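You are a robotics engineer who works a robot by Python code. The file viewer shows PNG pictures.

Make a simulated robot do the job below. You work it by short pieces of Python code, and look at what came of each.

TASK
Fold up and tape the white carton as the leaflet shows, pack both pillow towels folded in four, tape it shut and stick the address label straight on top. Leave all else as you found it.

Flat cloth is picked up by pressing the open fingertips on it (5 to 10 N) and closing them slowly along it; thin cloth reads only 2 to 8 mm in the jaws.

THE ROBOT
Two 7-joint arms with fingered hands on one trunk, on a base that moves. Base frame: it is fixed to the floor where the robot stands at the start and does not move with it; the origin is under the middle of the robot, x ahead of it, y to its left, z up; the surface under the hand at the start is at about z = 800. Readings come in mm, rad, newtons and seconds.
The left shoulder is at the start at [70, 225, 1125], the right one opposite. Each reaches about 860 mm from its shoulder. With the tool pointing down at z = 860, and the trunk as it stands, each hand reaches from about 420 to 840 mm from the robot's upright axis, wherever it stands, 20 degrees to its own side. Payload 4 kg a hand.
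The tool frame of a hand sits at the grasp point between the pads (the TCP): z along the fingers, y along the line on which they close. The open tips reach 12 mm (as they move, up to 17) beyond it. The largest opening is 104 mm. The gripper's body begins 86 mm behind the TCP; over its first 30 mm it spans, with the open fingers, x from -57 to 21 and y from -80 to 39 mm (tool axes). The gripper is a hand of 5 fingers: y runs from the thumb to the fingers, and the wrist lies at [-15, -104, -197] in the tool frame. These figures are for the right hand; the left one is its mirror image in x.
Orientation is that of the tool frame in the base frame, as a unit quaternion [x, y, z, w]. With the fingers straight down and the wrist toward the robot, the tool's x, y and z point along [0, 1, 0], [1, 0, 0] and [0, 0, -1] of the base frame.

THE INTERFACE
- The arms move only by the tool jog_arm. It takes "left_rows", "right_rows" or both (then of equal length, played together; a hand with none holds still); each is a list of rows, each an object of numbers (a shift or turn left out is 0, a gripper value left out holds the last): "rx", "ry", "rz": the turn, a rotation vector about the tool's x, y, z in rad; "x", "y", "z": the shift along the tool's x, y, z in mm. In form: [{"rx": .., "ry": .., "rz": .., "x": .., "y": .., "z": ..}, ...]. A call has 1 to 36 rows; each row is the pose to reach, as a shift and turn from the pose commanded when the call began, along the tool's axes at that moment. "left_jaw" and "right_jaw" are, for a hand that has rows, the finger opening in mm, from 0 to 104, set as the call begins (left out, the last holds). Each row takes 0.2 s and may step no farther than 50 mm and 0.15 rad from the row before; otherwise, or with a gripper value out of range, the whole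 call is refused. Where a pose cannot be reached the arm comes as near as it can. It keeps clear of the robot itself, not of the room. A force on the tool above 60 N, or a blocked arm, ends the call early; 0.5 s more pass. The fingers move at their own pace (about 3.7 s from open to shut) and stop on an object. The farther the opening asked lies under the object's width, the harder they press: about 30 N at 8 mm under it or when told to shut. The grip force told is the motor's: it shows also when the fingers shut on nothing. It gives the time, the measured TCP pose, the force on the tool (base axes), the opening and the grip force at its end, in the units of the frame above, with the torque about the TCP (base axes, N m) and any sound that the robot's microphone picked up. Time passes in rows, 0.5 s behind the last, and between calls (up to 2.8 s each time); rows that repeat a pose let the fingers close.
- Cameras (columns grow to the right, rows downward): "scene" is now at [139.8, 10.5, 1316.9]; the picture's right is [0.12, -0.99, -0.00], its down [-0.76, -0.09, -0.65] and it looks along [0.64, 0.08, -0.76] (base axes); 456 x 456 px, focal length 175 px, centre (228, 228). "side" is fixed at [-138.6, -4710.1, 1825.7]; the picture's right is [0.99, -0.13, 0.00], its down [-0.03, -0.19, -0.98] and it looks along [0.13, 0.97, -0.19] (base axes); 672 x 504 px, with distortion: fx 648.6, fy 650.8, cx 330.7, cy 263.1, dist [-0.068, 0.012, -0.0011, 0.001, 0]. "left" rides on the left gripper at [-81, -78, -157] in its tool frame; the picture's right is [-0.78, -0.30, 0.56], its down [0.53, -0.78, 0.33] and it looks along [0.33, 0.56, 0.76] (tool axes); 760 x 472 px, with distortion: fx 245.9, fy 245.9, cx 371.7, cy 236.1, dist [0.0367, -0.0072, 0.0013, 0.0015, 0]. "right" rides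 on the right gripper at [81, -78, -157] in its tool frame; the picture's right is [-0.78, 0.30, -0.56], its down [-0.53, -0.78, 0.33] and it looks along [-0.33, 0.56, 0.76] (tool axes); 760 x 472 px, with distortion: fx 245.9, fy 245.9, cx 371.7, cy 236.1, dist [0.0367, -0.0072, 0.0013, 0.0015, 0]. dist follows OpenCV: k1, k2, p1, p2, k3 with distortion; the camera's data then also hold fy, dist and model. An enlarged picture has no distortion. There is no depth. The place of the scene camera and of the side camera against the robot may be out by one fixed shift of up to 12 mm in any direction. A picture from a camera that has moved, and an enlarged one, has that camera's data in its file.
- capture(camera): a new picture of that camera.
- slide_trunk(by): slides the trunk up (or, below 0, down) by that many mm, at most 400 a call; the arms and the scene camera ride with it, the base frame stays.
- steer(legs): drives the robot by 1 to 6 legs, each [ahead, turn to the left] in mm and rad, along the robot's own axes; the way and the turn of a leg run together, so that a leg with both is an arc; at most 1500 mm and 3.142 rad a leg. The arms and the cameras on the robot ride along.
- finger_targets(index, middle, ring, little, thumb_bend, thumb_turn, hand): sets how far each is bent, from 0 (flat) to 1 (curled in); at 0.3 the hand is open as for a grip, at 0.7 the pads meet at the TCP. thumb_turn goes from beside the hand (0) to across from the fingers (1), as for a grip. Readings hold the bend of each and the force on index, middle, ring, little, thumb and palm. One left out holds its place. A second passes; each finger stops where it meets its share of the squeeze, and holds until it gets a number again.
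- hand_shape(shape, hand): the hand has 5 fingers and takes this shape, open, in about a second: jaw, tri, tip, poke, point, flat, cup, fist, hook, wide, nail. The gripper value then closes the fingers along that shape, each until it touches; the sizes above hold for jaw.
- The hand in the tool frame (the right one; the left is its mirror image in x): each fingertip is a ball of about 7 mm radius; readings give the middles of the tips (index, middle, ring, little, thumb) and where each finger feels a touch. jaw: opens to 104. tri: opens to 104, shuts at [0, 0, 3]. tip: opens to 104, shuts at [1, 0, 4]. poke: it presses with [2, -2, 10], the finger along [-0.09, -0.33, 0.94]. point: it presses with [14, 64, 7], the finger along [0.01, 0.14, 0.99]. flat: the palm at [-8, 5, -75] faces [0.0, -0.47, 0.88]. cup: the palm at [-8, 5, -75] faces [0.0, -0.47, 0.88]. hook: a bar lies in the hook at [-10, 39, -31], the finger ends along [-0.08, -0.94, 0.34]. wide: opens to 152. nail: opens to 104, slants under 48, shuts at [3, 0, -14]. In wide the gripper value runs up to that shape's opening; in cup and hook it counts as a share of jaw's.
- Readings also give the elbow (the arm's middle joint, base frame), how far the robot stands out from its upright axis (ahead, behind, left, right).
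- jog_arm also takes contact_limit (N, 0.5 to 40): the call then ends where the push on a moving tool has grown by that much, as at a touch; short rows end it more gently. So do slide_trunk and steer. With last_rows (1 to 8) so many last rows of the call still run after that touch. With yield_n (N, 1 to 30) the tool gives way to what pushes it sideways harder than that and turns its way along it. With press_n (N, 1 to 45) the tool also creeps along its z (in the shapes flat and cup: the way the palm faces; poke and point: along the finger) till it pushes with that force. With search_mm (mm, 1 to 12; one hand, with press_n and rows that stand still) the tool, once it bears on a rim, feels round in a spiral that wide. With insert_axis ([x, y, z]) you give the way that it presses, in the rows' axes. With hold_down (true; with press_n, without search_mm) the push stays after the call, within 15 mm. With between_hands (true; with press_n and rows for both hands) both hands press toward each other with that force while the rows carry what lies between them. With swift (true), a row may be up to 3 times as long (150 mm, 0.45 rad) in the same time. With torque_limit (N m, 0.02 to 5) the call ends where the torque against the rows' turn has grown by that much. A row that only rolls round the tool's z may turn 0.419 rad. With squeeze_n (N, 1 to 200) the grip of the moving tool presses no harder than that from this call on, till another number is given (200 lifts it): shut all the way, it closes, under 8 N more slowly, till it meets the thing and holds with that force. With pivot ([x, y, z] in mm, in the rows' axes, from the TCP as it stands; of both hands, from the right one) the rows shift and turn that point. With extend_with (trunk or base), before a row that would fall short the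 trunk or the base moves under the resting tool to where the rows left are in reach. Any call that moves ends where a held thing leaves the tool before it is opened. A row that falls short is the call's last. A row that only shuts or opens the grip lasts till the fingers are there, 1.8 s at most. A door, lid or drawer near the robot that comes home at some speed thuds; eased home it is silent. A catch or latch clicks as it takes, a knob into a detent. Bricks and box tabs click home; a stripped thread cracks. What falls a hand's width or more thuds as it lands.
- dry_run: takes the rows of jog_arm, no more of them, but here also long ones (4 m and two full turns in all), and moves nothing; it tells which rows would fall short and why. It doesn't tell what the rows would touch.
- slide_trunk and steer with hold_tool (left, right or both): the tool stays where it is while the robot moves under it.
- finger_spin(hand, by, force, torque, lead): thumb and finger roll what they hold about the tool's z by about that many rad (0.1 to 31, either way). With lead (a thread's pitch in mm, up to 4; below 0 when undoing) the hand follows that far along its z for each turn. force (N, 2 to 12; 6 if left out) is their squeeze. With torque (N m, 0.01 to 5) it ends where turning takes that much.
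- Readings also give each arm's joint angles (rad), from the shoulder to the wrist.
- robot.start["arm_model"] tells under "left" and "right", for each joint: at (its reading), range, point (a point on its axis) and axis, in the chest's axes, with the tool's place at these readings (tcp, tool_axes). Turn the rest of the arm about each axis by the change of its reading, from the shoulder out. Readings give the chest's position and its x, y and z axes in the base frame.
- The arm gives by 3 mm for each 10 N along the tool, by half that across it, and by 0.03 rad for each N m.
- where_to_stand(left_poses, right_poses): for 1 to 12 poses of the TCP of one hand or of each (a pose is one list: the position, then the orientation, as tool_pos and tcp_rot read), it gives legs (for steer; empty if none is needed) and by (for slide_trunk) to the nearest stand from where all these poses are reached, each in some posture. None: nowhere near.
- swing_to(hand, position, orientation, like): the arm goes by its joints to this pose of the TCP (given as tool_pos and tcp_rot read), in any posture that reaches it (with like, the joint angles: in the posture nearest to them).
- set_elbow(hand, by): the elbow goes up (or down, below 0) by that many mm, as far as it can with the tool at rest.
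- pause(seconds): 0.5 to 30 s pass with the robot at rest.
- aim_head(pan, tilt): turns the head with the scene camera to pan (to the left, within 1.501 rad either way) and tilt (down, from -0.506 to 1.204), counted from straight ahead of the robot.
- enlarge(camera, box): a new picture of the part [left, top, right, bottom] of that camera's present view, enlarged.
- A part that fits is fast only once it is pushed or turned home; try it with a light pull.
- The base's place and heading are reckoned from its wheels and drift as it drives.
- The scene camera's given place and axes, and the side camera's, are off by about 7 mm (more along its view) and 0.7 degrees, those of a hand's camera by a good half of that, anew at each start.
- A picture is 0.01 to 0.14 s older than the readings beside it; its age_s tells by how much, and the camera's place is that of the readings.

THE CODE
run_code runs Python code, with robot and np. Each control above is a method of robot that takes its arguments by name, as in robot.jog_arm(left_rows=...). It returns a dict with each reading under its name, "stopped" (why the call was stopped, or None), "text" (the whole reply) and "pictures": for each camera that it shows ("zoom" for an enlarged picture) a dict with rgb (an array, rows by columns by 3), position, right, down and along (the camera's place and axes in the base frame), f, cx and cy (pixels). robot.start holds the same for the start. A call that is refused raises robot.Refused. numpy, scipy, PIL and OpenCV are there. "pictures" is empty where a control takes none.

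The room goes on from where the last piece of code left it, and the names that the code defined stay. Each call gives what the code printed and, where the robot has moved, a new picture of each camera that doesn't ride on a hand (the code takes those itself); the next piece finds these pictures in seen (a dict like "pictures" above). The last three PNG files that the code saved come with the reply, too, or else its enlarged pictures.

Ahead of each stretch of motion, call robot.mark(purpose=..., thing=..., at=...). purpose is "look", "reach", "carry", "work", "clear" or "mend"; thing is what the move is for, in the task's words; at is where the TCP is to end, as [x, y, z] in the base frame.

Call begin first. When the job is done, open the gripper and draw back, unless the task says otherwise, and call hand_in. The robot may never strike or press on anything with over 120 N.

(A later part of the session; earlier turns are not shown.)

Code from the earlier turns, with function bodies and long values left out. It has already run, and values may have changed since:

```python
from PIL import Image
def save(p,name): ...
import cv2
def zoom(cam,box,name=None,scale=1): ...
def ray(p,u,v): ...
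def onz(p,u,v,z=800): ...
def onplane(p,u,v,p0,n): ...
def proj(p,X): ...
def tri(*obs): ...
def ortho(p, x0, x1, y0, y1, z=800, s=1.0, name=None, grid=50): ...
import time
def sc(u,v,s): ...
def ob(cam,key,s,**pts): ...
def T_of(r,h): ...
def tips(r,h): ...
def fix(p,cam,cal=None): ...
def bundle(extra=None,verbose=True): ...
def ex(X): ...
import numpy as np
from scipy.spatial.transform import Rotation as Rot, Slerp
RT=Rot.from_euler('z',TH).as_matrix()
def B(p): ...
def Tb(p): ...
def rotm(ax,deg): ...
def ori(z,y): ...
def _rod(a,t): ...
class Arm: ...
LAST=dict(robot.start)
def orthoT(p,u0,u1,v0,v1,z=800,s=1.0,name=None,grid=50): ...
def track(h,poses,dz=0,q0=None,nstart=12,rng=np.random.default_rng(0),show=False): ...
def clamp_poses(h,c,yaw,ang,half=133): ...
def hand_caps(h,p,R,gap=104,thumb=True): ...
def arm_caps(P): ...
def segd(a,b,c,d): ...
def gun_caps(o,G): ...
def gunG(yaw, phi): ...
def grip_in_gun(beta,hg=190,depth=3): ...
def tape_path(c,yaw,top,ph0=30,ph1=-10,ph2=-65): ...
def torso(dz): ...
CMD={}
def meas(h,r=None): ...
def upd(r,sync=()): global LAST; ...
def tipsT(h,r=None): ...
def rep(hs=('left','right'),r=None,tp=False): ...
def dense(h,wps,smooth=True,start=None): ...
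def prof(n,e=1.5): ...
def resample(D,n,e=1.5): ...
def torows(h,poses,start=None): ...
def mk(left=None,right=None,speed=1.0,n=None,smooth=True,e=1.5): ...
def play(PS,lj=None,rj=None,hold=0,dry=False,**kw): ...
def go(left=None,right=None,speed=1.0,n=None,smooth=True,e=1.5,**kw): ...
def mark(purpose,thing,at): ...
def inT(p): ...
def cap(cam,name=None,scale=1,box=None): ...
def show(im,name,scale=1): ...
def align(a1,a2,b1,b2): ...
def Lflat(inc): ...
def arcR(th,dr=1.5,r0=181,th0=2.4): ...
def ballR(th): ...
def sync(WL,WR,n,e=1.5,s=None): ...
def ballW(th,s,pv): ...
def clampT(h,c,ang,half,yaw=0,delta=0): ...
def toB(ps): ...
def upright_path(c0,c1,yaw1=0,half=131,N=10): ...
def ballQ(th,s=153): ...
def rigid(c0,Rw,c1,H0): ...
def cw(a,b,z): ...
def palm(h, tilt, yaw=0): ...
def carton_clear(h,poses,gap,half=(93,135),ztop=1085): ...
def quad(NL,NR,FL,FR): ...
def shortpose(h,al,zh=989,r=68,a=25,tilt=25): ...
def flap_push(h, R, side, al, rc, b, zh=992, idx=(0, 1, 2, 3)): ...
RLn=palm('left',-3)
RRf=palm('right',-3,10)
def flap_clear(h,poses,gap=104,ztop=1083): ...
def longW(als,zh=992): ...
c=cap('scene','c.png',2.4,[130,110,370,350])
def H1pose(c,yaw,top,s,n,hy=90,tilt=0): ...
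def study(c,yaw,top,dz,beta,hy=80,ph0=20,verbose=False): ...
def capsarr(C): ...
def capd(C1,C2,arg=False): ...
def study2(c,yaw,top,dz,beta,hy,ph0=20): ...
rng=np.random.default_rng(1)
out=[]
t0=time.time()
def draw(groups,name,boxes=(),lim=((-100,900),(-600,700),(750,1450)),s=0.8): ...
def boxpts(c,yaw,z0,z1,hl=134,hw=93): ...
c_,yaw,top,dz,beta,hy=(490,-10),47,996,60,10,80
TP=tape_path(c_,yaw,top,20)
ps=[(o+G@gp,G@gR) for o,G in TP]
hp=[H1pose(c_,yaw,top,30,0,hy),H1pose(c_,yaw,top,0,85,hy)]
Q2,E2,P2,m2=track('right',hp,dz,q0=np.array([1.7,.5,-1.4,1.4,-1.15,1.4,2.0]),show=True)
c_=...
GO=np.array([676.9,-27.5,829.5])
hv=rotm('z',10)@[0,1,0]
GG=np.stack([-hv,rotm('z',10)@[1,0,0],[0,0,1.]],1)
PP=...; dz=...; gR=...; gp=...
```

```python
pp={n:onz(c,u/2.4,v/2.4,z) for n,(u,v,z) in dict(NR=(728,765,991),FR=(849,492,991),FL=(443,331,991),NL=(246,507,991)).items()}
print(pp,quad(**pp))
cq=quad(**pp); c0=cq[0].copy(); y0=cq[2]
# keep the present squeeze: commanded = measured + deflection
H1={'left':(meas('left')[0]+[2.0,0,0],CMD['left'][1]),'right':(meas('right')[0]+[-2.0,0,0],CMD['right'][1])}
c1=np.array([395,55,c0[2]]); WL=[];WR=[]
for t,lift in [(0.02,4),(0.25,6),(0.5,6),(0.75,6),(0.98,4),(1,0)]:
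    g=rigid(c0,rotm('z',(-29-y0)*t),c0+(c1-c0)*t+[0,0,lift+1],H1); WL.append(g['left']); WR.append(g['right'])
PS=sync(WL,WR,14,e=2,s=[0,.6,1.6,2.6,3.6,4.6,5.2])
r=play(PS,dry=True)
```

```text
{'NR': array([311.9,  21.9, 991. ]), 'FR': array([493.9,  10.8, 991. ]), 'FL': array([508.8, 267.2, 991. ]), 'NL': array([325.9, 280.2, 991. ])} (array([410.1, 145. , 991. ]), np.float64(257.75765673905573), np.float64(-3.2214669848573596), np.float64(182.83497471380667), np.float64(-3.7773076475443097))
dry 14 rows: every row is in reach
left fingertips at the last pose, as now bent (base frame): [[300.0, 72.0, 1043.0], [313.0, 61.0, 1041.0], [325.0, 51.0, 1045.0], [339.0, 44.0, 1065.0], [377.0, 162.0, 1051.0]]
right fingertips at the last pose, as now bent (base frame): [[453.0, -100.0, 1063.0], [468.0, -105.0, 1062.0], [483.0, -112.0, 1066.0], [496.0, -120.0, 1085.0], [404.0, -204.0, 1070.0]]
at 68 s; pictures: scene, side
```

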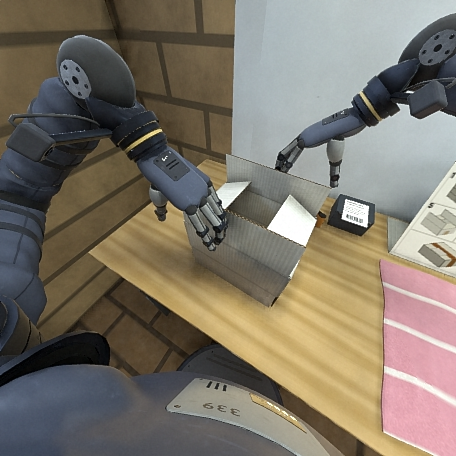

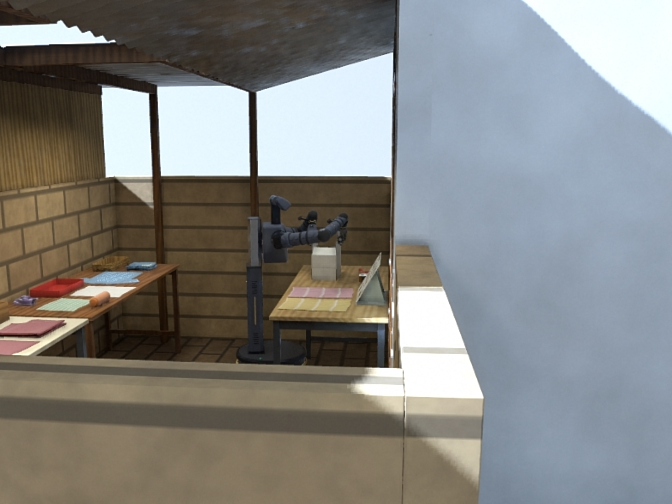

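```python
def play(PS,lj=None,rj=None,hold=0,dry=False,**kw):
    PS={h:list(p)+[p[-1]]*hold for h,p in PS.items()}
    n=len(next(iter(PS.values())))
    if dry:
        idx=np.unique(np.linspace(0,n-1,min(n,36)).round().astype(int))
        r=robot.dry_run(**{h+'_rows':torows(h,[p[i] for i in idx]) for h,p in PS.items()}); print('dry',n,'rows:',r['text'].split('\n')[0]); return r
    k=int(np.ceil(n/36)); m=int(np.ceil(n/k))
    for i in range(0,n,m):
        a={h+'_rows':torows(h,p[i:i+m]) for h,p in PS.items()}
        if i==0:
            if lj is not None: a['left_jaw']=lj
            if rj is not None: a['right_jaw']=rj
        r=upd(robot.jog_arm(**a,**kw))
        for h,p in PS.items():
            seg=[CMD[h]]+p[i:i+m]; F=Tb(r[h+'_contact_force']); mp=meas(h)[0]-0.3*F*(np.linalg.norm(F)>3.5)
            if 'press_n' in kw or 'yield_n' in kw: CMD[h]=(mp,seg[-1][1] if not r['stopped'] and 'yield_n' not in kw else meas(h)[1])
            elif r['stopped']:
                best=None; mR=meas(h)[1]
                for (p0,R0),(p1,R1) in zip(seg[:-1],seg[1:]):
                    for t in np.linspace(0,1,41):
                        pt=p0+(p1-p0)*t; Rt=R0@Rot.from_rotvec(Rot.from_matrix(R0.T@R1).as_rotvec()*t).as_matrix()
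                        d=np.linalg.norm(pt-mp)**2+(60*Rot.from_matrix(Rt@mR.T).magnitude())**2
                        if best is None or d<best[0]: best=(d,pt,Rt)
                CMD[h]=best[1:]
            else: CMD[h]=seg[-1]
        if r['stopped']: break
    return r
def resync(*hs):
    for h in hs or ('left','right'): CMD[h]=meas(h)
H1={'left':(meas('left')[0]+[2.0,0,0],RLn),'right':(meas('right')[0]+[-2.0,0,0],RRf)}
CMD.update(H1); WL=[];WR=[]
for t,lift in [(0.02,4),(0.25,6),(0.5,6),(0.75,6),(0.98,4),(1,0)]:
    g=rigid(c0,rotm('z',(-29-y0)*t),c0+(c1-c0)*t+[0,0,lift+.5],H1); WL.append(g['left']); WR.append(g['right'])
PS=sync(WL,WR,14,e=2,s=[0,.6,1.6,2.6,3.6,4.6,5.2])
mark('carry','white carton',WL[-1][0])
play(PS); rep(tp=True)
c=cap('scene','c.png',2.4,[150,110,390,350]); b=cap('side','b.png',1.6,[285,225,380,297])
```

```text
t 71.4 stopped: None chest z 1125.5 {}
  left tcp [ 304.9  184.1 1047.8] err [-2.9  1.1  0. ] aerr 0.021 F [-7.9  4.6  0.6] M [0.1, -0.34, -0.34] gap 98.5 grip 0.0 ff [0.0, 0.1, 0.0, 8.4, 0.0, 0.0]
    q [1.28, 0.66, -0.77, 2.07, 2.12, -1.79, -0.69] elb [ 238.  477. 1062.]
    tips [[273.6, 134.6, 1041.9], [288.0, 127.0, 1040.9], [302.4, 117.5, 1045.1], [316.2, 112.7, 1064.9], [332.1, 238.2, 1050.1]]
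  right tcp [ 455.4  -59.9 1067.7] err [ 2.2 -1.1  0. ] aerr 0.021 F [ 6.6 -5.9 -0.1] M [0.1, 0.28, -0.32] gap 101.1 grip 0.0 ff [8.3, 0.0, 0.0, 0.0, 0.0, 0.0]
    q [2.37, 0.99, -2.04, 2.07, -1.04, 0.98, 3.03] elb [ 311. -435. 1261.]
    tips [[465.3, -1.5, 1062.9], [482.7, -7.3, 1060.9], [499.7, -12.0, 1065.2], [513.1, -16.5, 1083.5], [438.6, -115.2, 1069.0]]
  >> left joints allow a turn about the tool's z of: [2.443, -1.396]
  >> right joints allow a turn about the tool's z of: [0.0, -6.109]
at 72 s; pictures: scene, side, c.png, b.png
```

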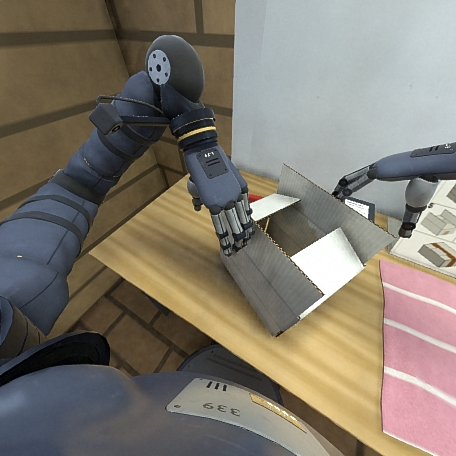

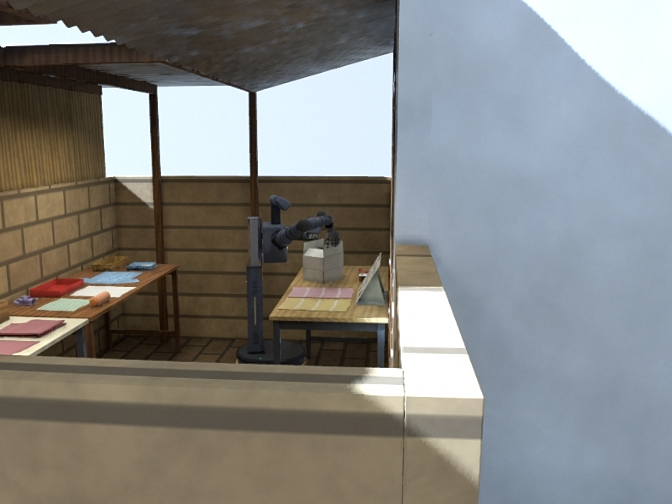

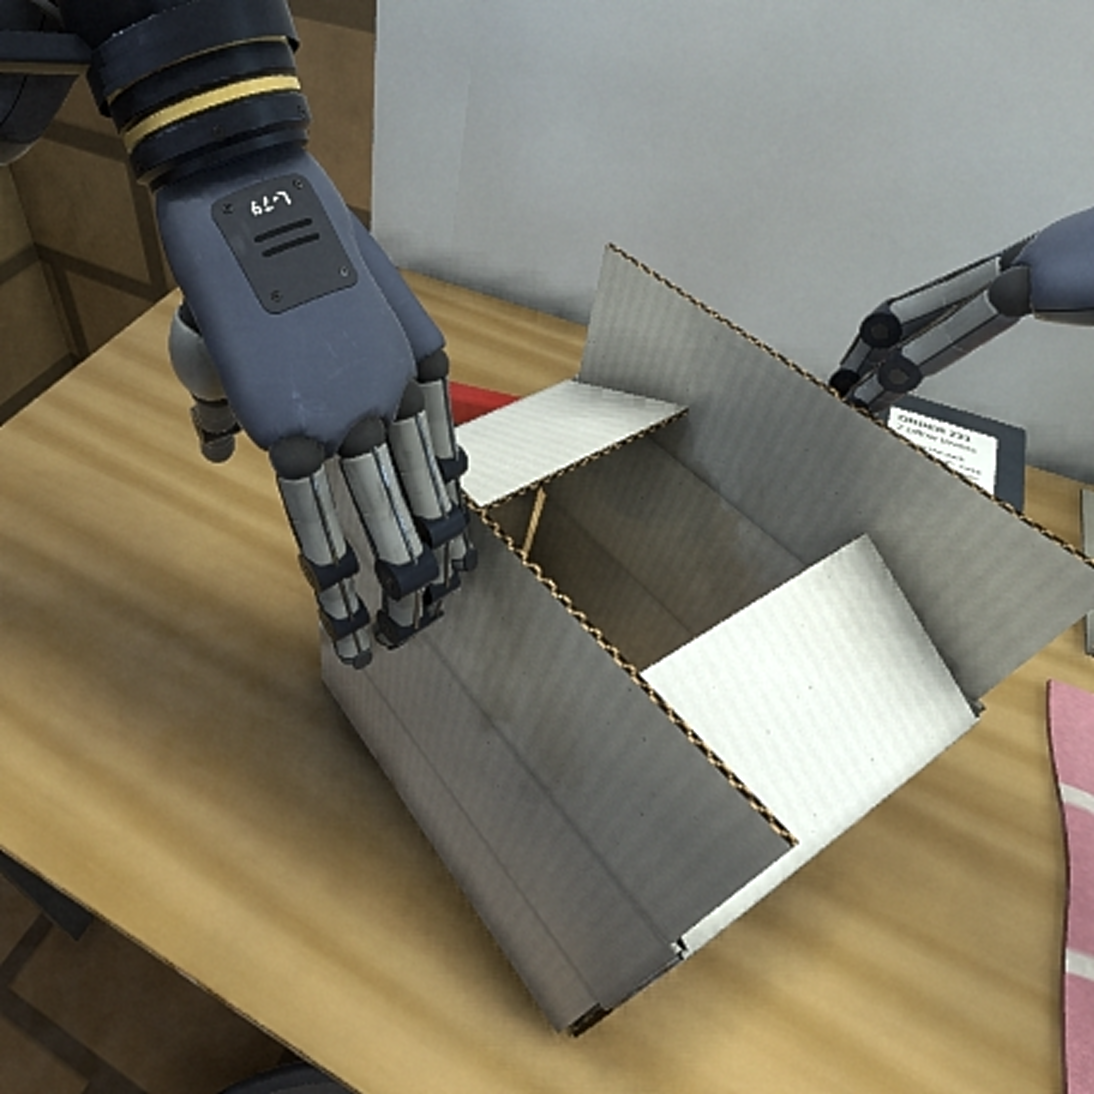

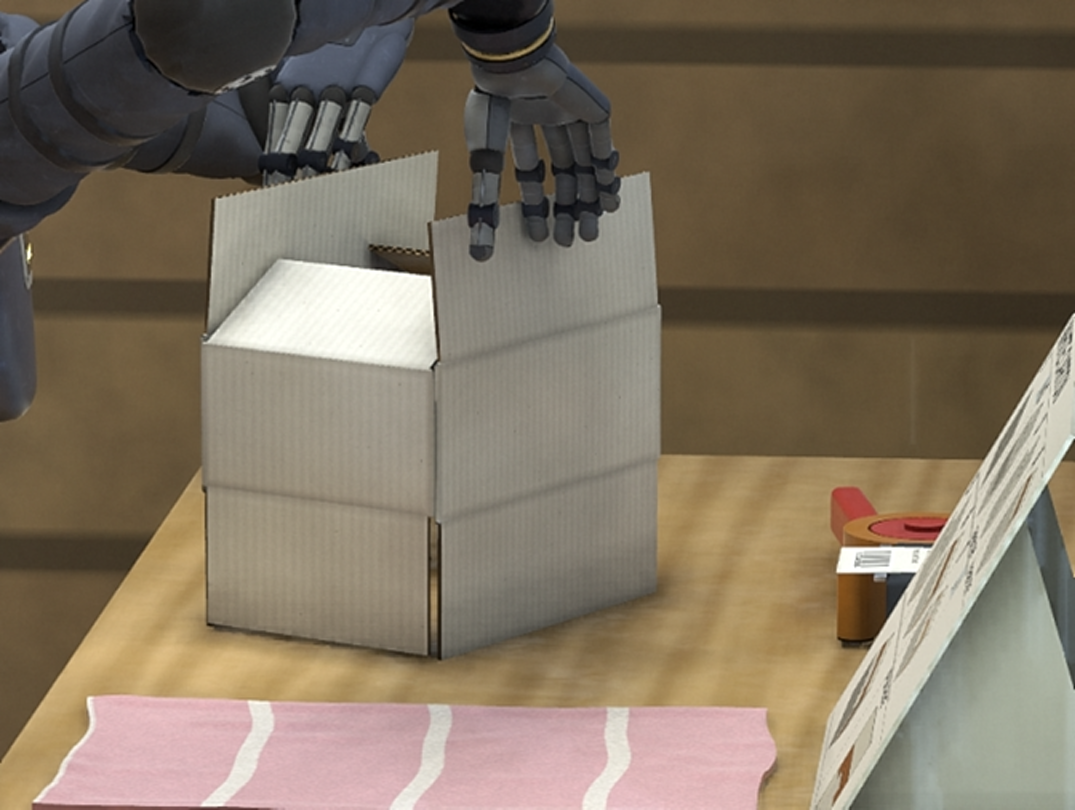

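```python
pp={}
for n,(u,v),(us,vs) in [('NR',(681,950),(205,338)),('FR',(980,711),(437,363)),('FL',(580,378),(659,305))]:
    pp[n],e=tri((c,u/2.4,v/2.4),(b,us/1.6,vs/1.6)); print(n,pp[n],e)
pp['NL']=pp['NR']+pp['FL']-pp['FR']; print(quad(**pp))
```

```text
NR [252.7 -11.8 991. ] [0.1, 0.1]
FR [410.6 -98.9 992.1] [1.6, 1.6]
FL [537.5 124.7 992.8] [1.1, 1.1]
(array([395.1,  56.5, 991.9]), np.float64(257.0730428136383), np.float64(-29.57935007510781), np.float64(180.36241604057435), np.float64(-28.868666369635417))
at 72 s; pictures: none, as the robot has not moved
```

```python
YAW=-29.3; CC=np.array([395,56.5,0.]); RC_=rotm('z',YAW)
RLh=palm('left',-1); RRf=palm('right',-3,28)
pR=flap_push('right',RRf,1,0,68,-5)+RC_@[10,0,0]
p0,R0=CMD['left']; l0=RC_.T@(p0-CC); print(l0)
WL=[(cw(l0[0]-13,l0[1],l0[2]+2),R0),(cw(l0[0]-14,l0[1]-20,1102),RLh),(cw(-75,15,1108),RLh),(cw(-55,0,1085),RLh),(cw(-55,0,1040),RLh),(cw(-55,0,1003.5),RLh)]
p0,R0=CMD['right']
WR=[(p0+RC_@[14,0,0],R0),(pR+RC_@[3,0,0],RRf),(pR,RRf),(pR,RRf),(pR,RRf),(pR,RRf)]
PS=sync(WL,WR,16,e=1.5,s=[0,1,2.6,4.6,5.6,6.8,8.4])
for h in PS: print(flap_clear(h,PS[h]))
print(min(capd(hand_caps('left',*a_),hand_caps('right',*b_)) for a_,b_ in zip(PS['left'],PS['right'])))
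r=play(PS,dry=True)
```

```text
[-137.9   67.6 1047.8]
[-9, -3, 2, 13, 28, 21, 14, 13, 16, 18, 18, 17, 16, 13, 11, 10]
[-6, -8, -3, 4, 6, 4, 3, 2, 2, 2, 2, 2, 2, 2, 2, 2]
93.14871367822084
dry 16 rows: every row is in reach
at 72 s; pictures: scene, side
```

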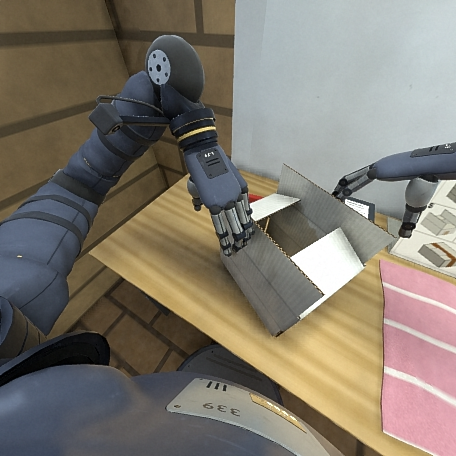

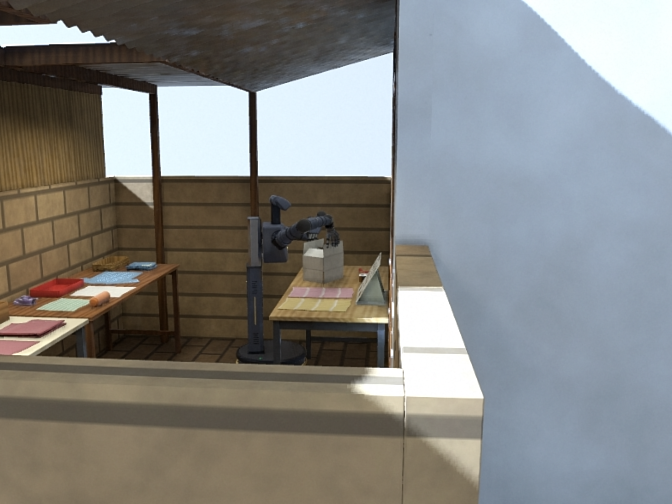

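```python
p0,R0=CMD['left']
WL[0]=(cw(l0[0]-17,l0[1],l0[2]+1),R0); WL[1]=(cw(l0[0]-17,l0[1]-20,1102),RLh)
WR[0]=(CMD['right'][0]+RC_@[18,0,0],CMD['right'][1])
PS=sync(WL,WR,16,e=1.5,s=[0,1,2.6,4.6,5.6,6.8,8.4])
mark('work','short bottom flaps',WL[-1][0])
play(PS); rep(tp=True)
c=cap('scene','c.png',2.4,[150,110,400,360]); b=cap('side','b.png',1.6,[285,225,380,297]); a=cap('right','a.png',1.5)
```

```text
t 75.2 stopped: None chest z 1125.2 {}
  left tcp [ 345.4   83.2 1004.2] err [-1.6 -0.2  0.7] aerr 0.003 F [-1.5 -2.3  3.2] M [0.28, -0.18, -0.01] gap 97.6 grip 0.1 ff [0.1, 1.8, 0.0, 0.0, 1.2, 0.1]
    q [1.28, 0.39, -0.97, 1.92, 1.93, -1.67, -0.73] elb [ 293.  406. 1046.]
    tips [[311.5, 35.3, 1000.5], [325.5, 27.0, 999.5], [339.4, 16.8, 1003.6], [355.6, 15.3, 1021.1], [374.2, 135.2, 1004.6]]
  right tcp [ 492.8  -58.3 1066. ] err [-0.4  1.1 -0. ] aerr 0.008 F [ 0.3 -1.5  0.2] M [0.25, 0.4, 0.02] gap 102.8 grip 0.1 ff [0.0, 0.0, 0.0, 0.0, 0.1, 0.0]
    q [2.23, 0.92, -1.97, 1.84, -0.86, 1.09, 2.59] elb [ 340. -414. 1250.]
    tips [[488.1, -3.5, 1059.3], [505.5, -0.4, 1059.2], [523.3, -0.6, 1063.3], [537.5, -1.5, 1081.5], [490.8, -116.1, 1067.3]]
  >> left joints allow a turn about the tool's z of: [2.443, -4.014]
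  >> right joints allow a turn about the tool's z of: [0.349, -5.76]
at 77 s; pictures: scene, side, c.png, b.png, a.png
```

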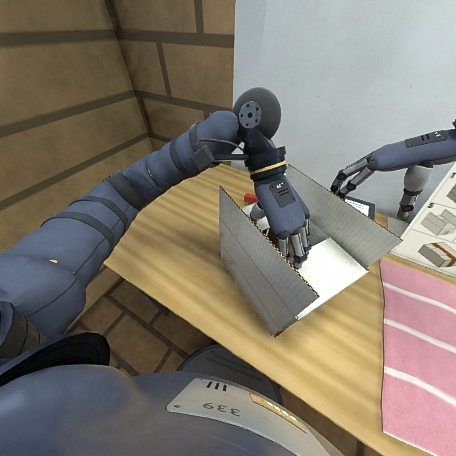

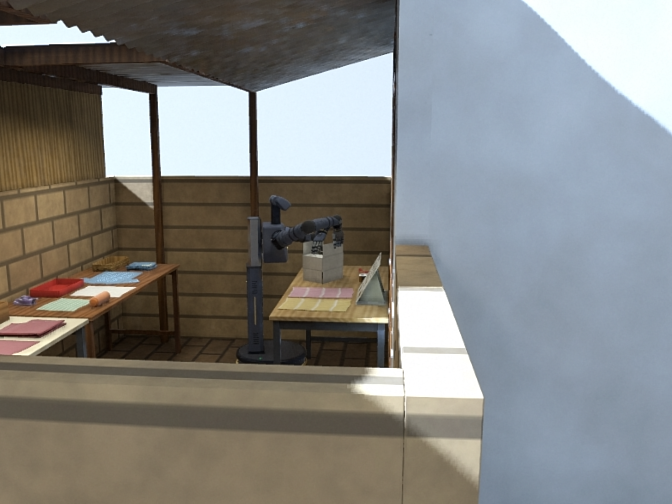

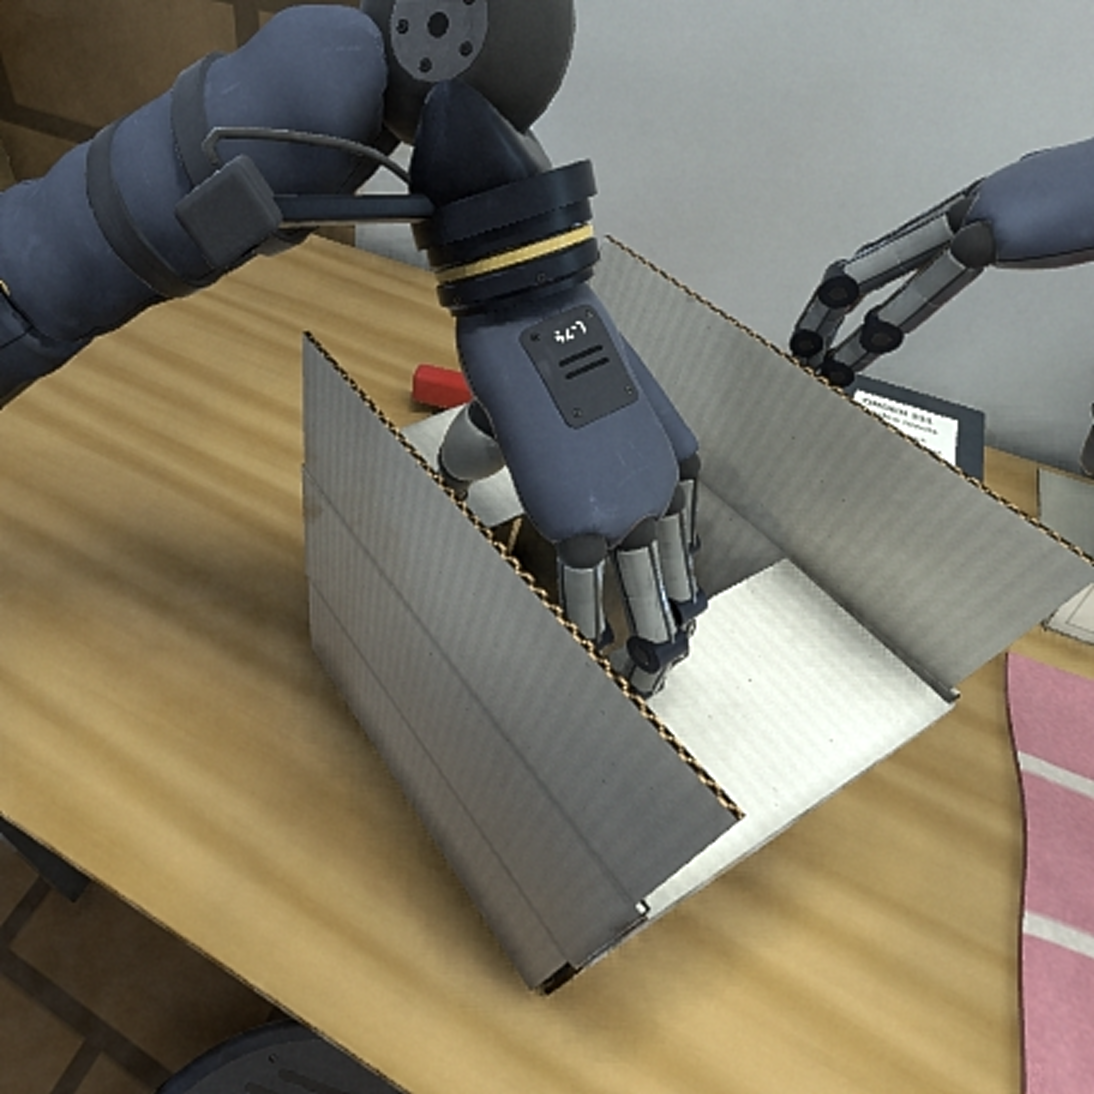

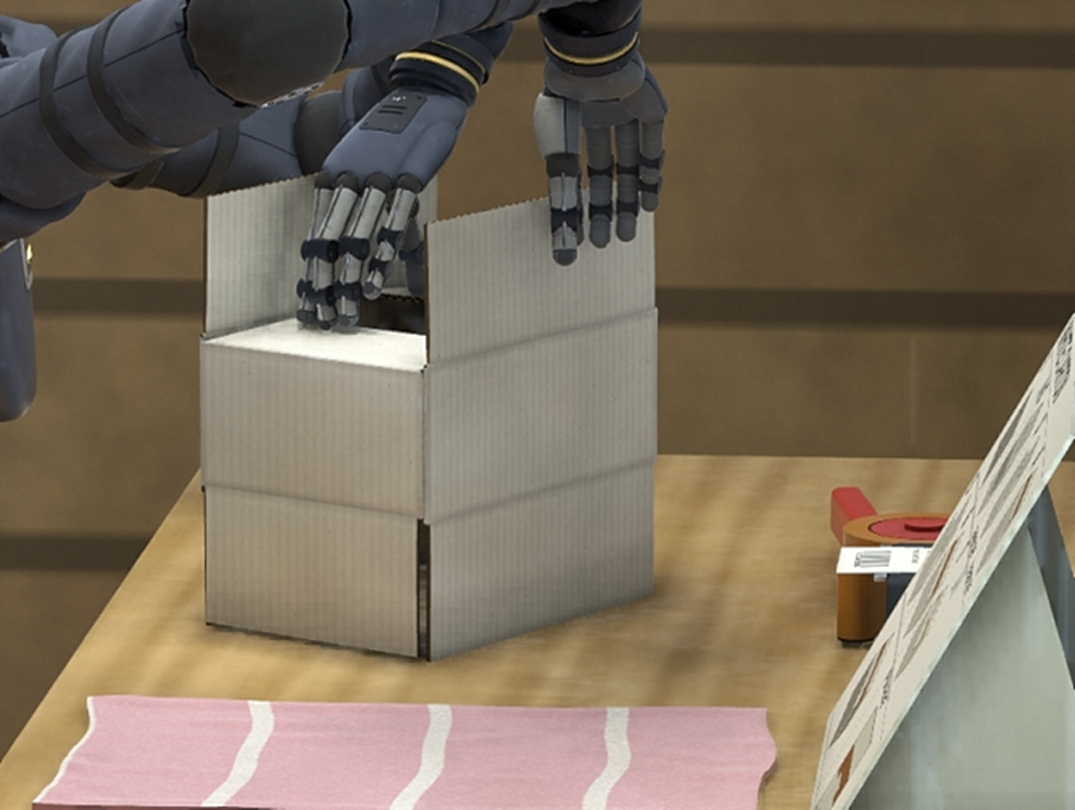

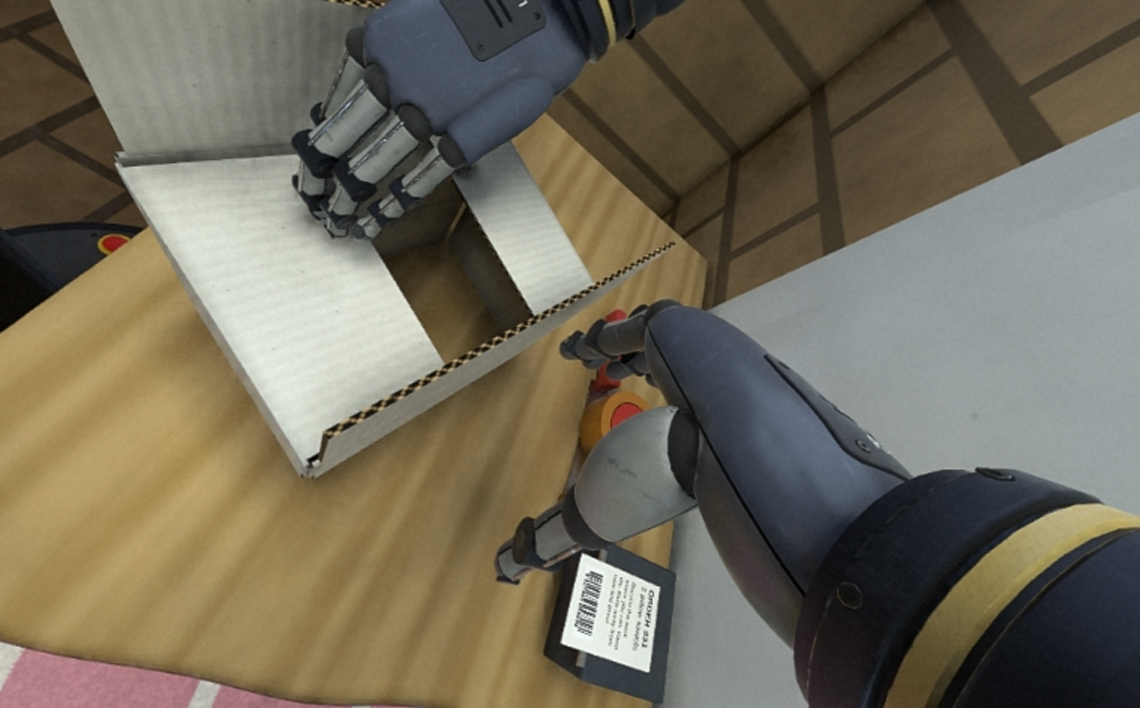

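```python
WR=[(flap_push('right',RRf,1,al,np.interp(al,[0,50],[68,65]),-5)+RC_@[-1,0,0],RRf) for al in [0,10,20,30,40,50]]
print([round(capd(hand_caps('left',*CMD['left']),hand_caps('right',*w))) for w in WR])
PS=sync(None,WR,9,e=1.5)
r=play(PS,dry=True)
mark('work','long bottom flaps',WR[-1][0])
play(PS); rep(tp=True)
c=cap('scene','c.png',2.4,[150,110,400,360]); b=cap('side','b.png',1.6,[285,225,380,297]); a=cap('right','a.png',1.5)
```

```text
[83, 71, 59, 48, 38, 30]
dry 9 rows: every row is in reach
t 81.3 stopped: None chest z 1125.2 {}
  left tcp [ 345.    83.1 1004.7] err [-2.1 -0.3  1.2] aerr 0.005 F [-4.  -1.9  3.5] M [0.32, -0.23, 0.0] gap 93.9 grip 0.0 ff [0.1, 1.7, 0.0, 0.0, 1.9, 0.0]
    q [1.28, 0.39, -0.97, 1.92, 1.93, -1.67, -0.73] elb [ 293.  406. 1047.]
    tips [[311.0, 35.2, 1000.9], [325.0, 26.9, 999.9], [338.9, 16.7, 1004.0], [354.3, 12.5, 1023.0], [371.8, 132.2, 1004.5]]
  right tcp [ 437.3  -26.6 1050.8] err [0.8 1.3 2.5] aerr 0.015 F [ 4.3 -1.8  2.9] M [0.33, 0.07, -0.05] gap 104.0 grip 0.1 ff [4.7, 0.1, 0.0, 0.0, 0.0, 0.1]
    q [2.27, 0.9, -1.99, 2.05, -0.94, 0.95, 2.79] elb [ 336. -412. 1259.]
    tips [[433.6, 33.9, 1046.2], [450.4, 31.3, 1044.5], [468.1, 31.0, 1048.7], [482.2, 29.8, 1066.9], [435.0, -84.3, 1051.6]]
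  >> right joints allow a turn about the tool's z of: [0.175, -5.934]
at 83 s; pictures: scene, side, c.png, b.png, a.png
```

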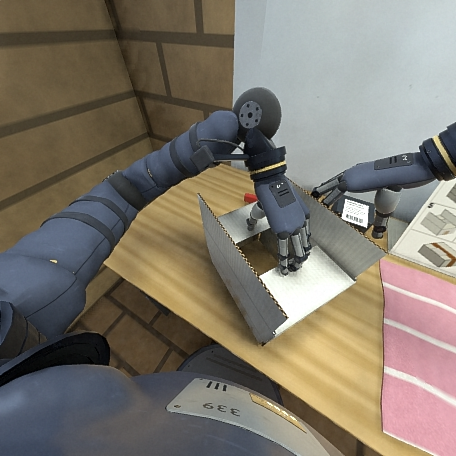

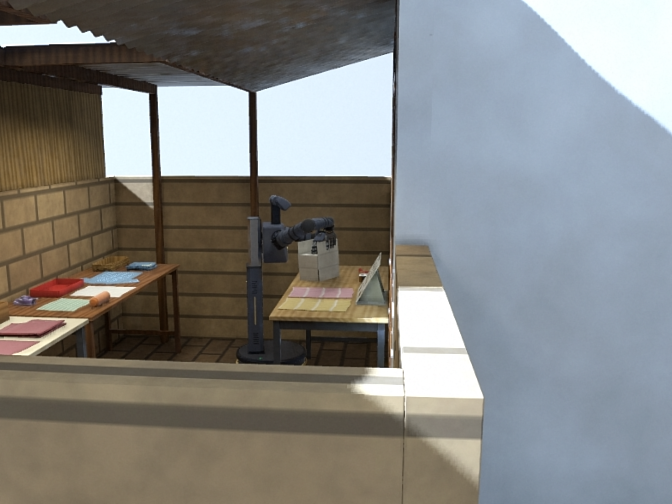

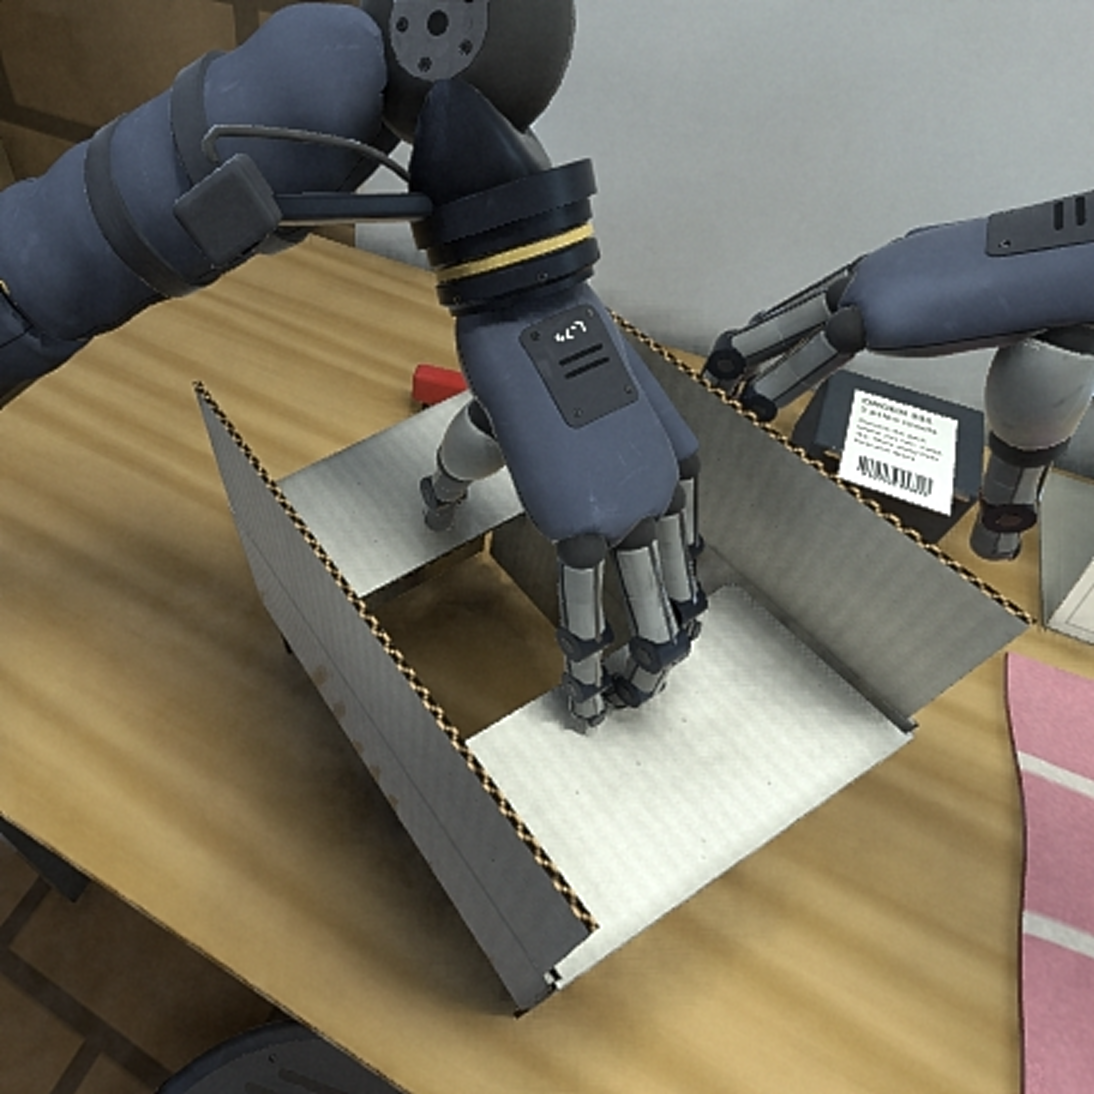

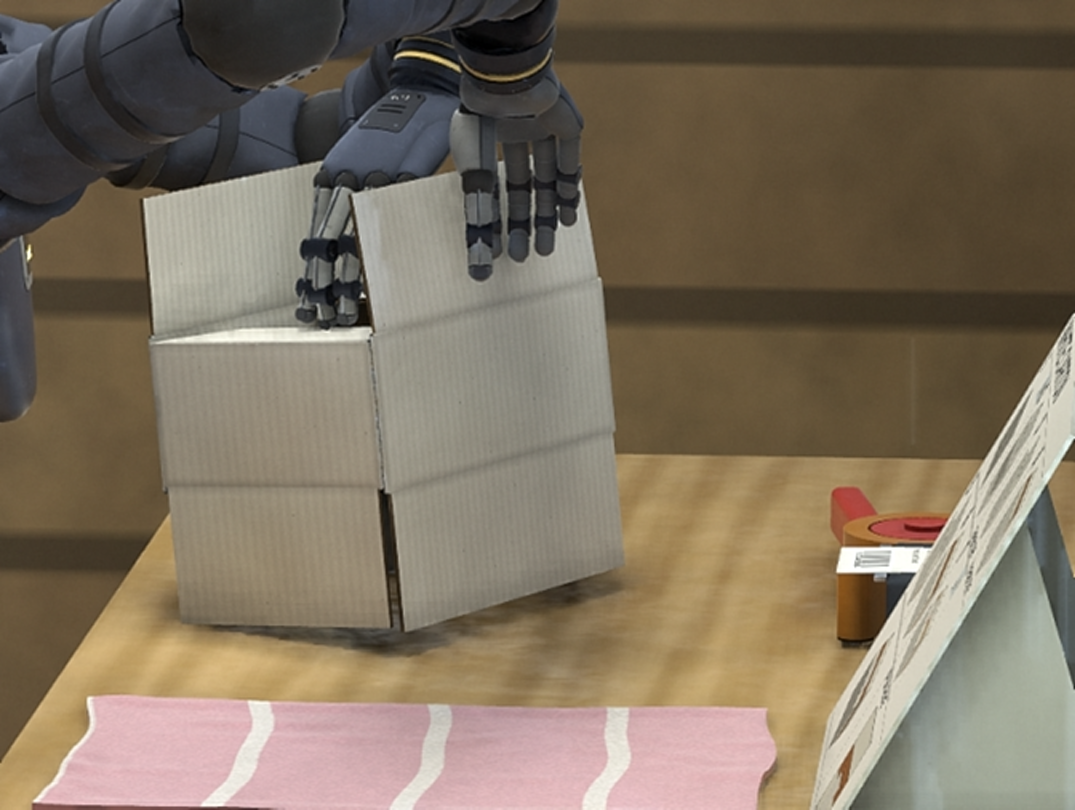

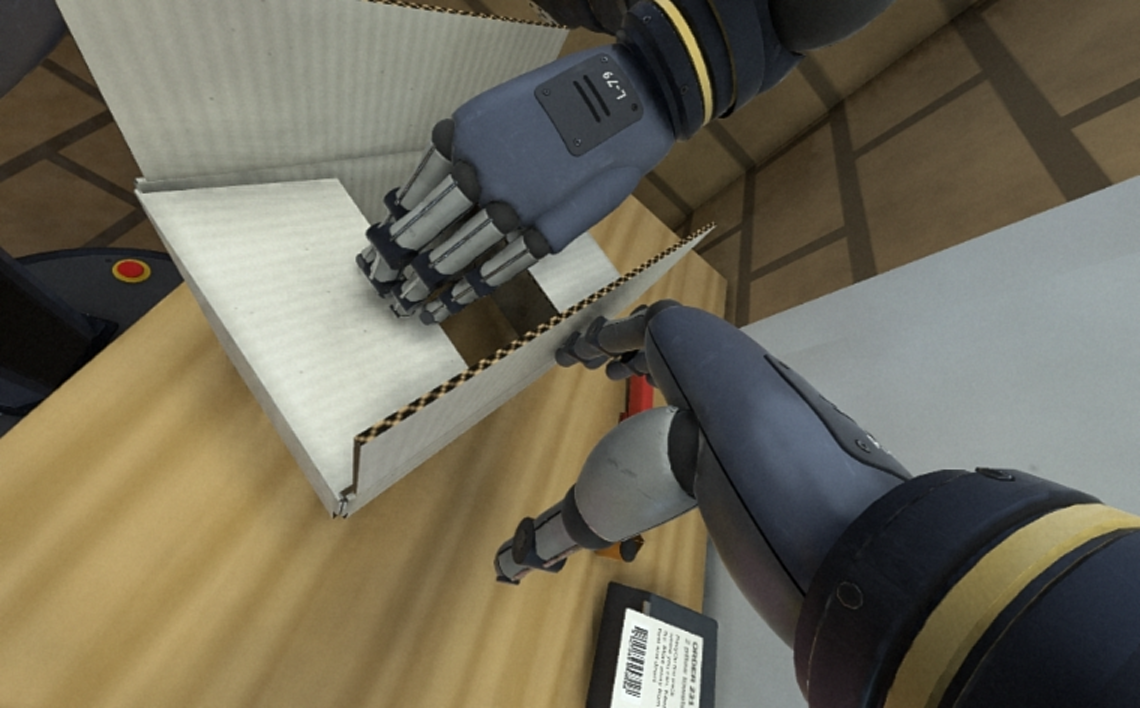

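```python
pp={}
for n,(u,v),(us,vs) in [('hNR',(555,980),(151,339)),('hFR',(914,727),(372,333)),('tFR',(1032,619),(352,193)),('tNR',(594,928),(143,199)),('bNR',(519,1015),(180,621)),('tFL',(612,312),(581,148))]:
    pp[n],e=tri((c,u/2.4,v/2.4),(b,us/1.6,vs/1.6)); print(n,pp[n],e,RC_.T@(pp[n]-CC))
for n,(u,v),(us,vs) in [('hFR',(914,727),(343,512)),('tFR',(1032,619),(358,440)),('hNR',(555,980),(138,183))]:
    X,e=tri((c,u/2.4,v/2.4),(a,us/1.5,vs/1.5)); print(n,X,e,RC_.T@(X-CC))
print(RC_.T@(tipsT('right')[0]-CC),[RC_.T@(t-CC) for t in tipsT('left')[[1,4]]])
```

```text
hNR [214.8  11.3 985.7] [0.4, 0.4] [-135.  -127.6  985.7]
hFR [ 367.8  -82.5 1008. ] [1.2, 1.2] [  44.3 -134.5 1008. ]
tFR [ 354.5  -69.9 1096.3] [0.5, 0.5] [  26.5 -130.  1096.3]
tNR [ 208.5   19.6 1076.3] [0.3, 0.3] [-144.6 -123.5 1076.3]
bNR [235.5  -3.8 801.7] [1.4, 1.4] [-109.6 -130.6  801.7]
tFL [ 480.6   96.9 1090.2] [14.0, 14.0] [  54.9   77.2 1090.2]
hFR [ 368.1  -85.9 1004.1] [2.1, 2.1] [  46.2 -137.4 1004.1]
tFR [ 354.3  -71.4 1095. ] [1.1, 1.1] [  27.1 -131.4 1095. ]
hNR [213.5  11.6 990.8] [0.7, 0.7] [-136.3 -128.   990.8]
[  44.7   -0.9 1046.2] [array([-46.6, -60.1, 999.9]), array([ -57.3,   54.7, 1004.5])]
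at 83 s; pictures: none, as the robot has not moved
```

```python
p0,R0=CMD['right']
mark('mend','white carton',p0+RC_@[42,0,22])
go(right=[(p0+RC_@[22,0,2],R0),(p0+RC_@[46,0,6],R0),(p0+RC_@[56,0,24],R0)],n=8)
upd(robot.hand_shape(shape='wide',hand='left'))
rep(tp=True); print(LAST['left_fingertips'])
c=cap('scene','c.png',2.4,[150,110,400,360]); b=cap('side','b.png',1.6,[285,225,380,297]); a=cap('right','a.png',1.5)
```

```text
t 86.2 stopped: None chest z 1125.2 {}
  left tcp [ 345.5   83.1 1003.7] err [-1.6 -0.3  0.2] aerr 0.003 F [-3.8 -2.9  1.3] M [0.4, -0.54, 0.07] gap 148.8 grip 0.0 ff [0.0, 0.1, 0.0, 0.1, 0.0, 0.1]
    q [1.28, 0.39, -0.97, 1.92, 1.93, -1.67, -0.73] elb [ 293.  406. 1046.]
    tips [[300.4, 15.0, 1015.2], [315.9, 7.9, 1013.0], [329.9, -0.0, 1016.3], [347.4, -2.8, 1034.4], [386.8, 154.5, 1018.6]]
  right tcp [ 484.9  -54.3 1072.9] err [-0.4  1.   0.6] aerr 0.008 F [ 0.5 -1.5 -0.6] M [0.49, 0.45, 0.24] gap 103.7 grip 0.2 ff [0.0, 0.0, 0.0, 0.0, 0.1, 0.0]
    q [2.23, 0.92, -1.95, 1.86, -0.86, 1.09, 2.62] elb [ 338. -414. 1252.]
    tips [[480.0, 3.3, 1067.3], [497.6, 3.6, 1066.1], [515.4, 3.5, 1070.2], [529.5, 2.5, 1088.4], [482.9, -112.1, 1074.2]]
[[-5.7, 81.2, -13.0], [11.3, 79.9, -10.8], [27.4, 79.8, -14.1], [44.0, 73.3, -32.1], [0.9, -82.7, -13.3]]
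at 87 s; pictures: scene, side, c.png, b.png, a.png
```

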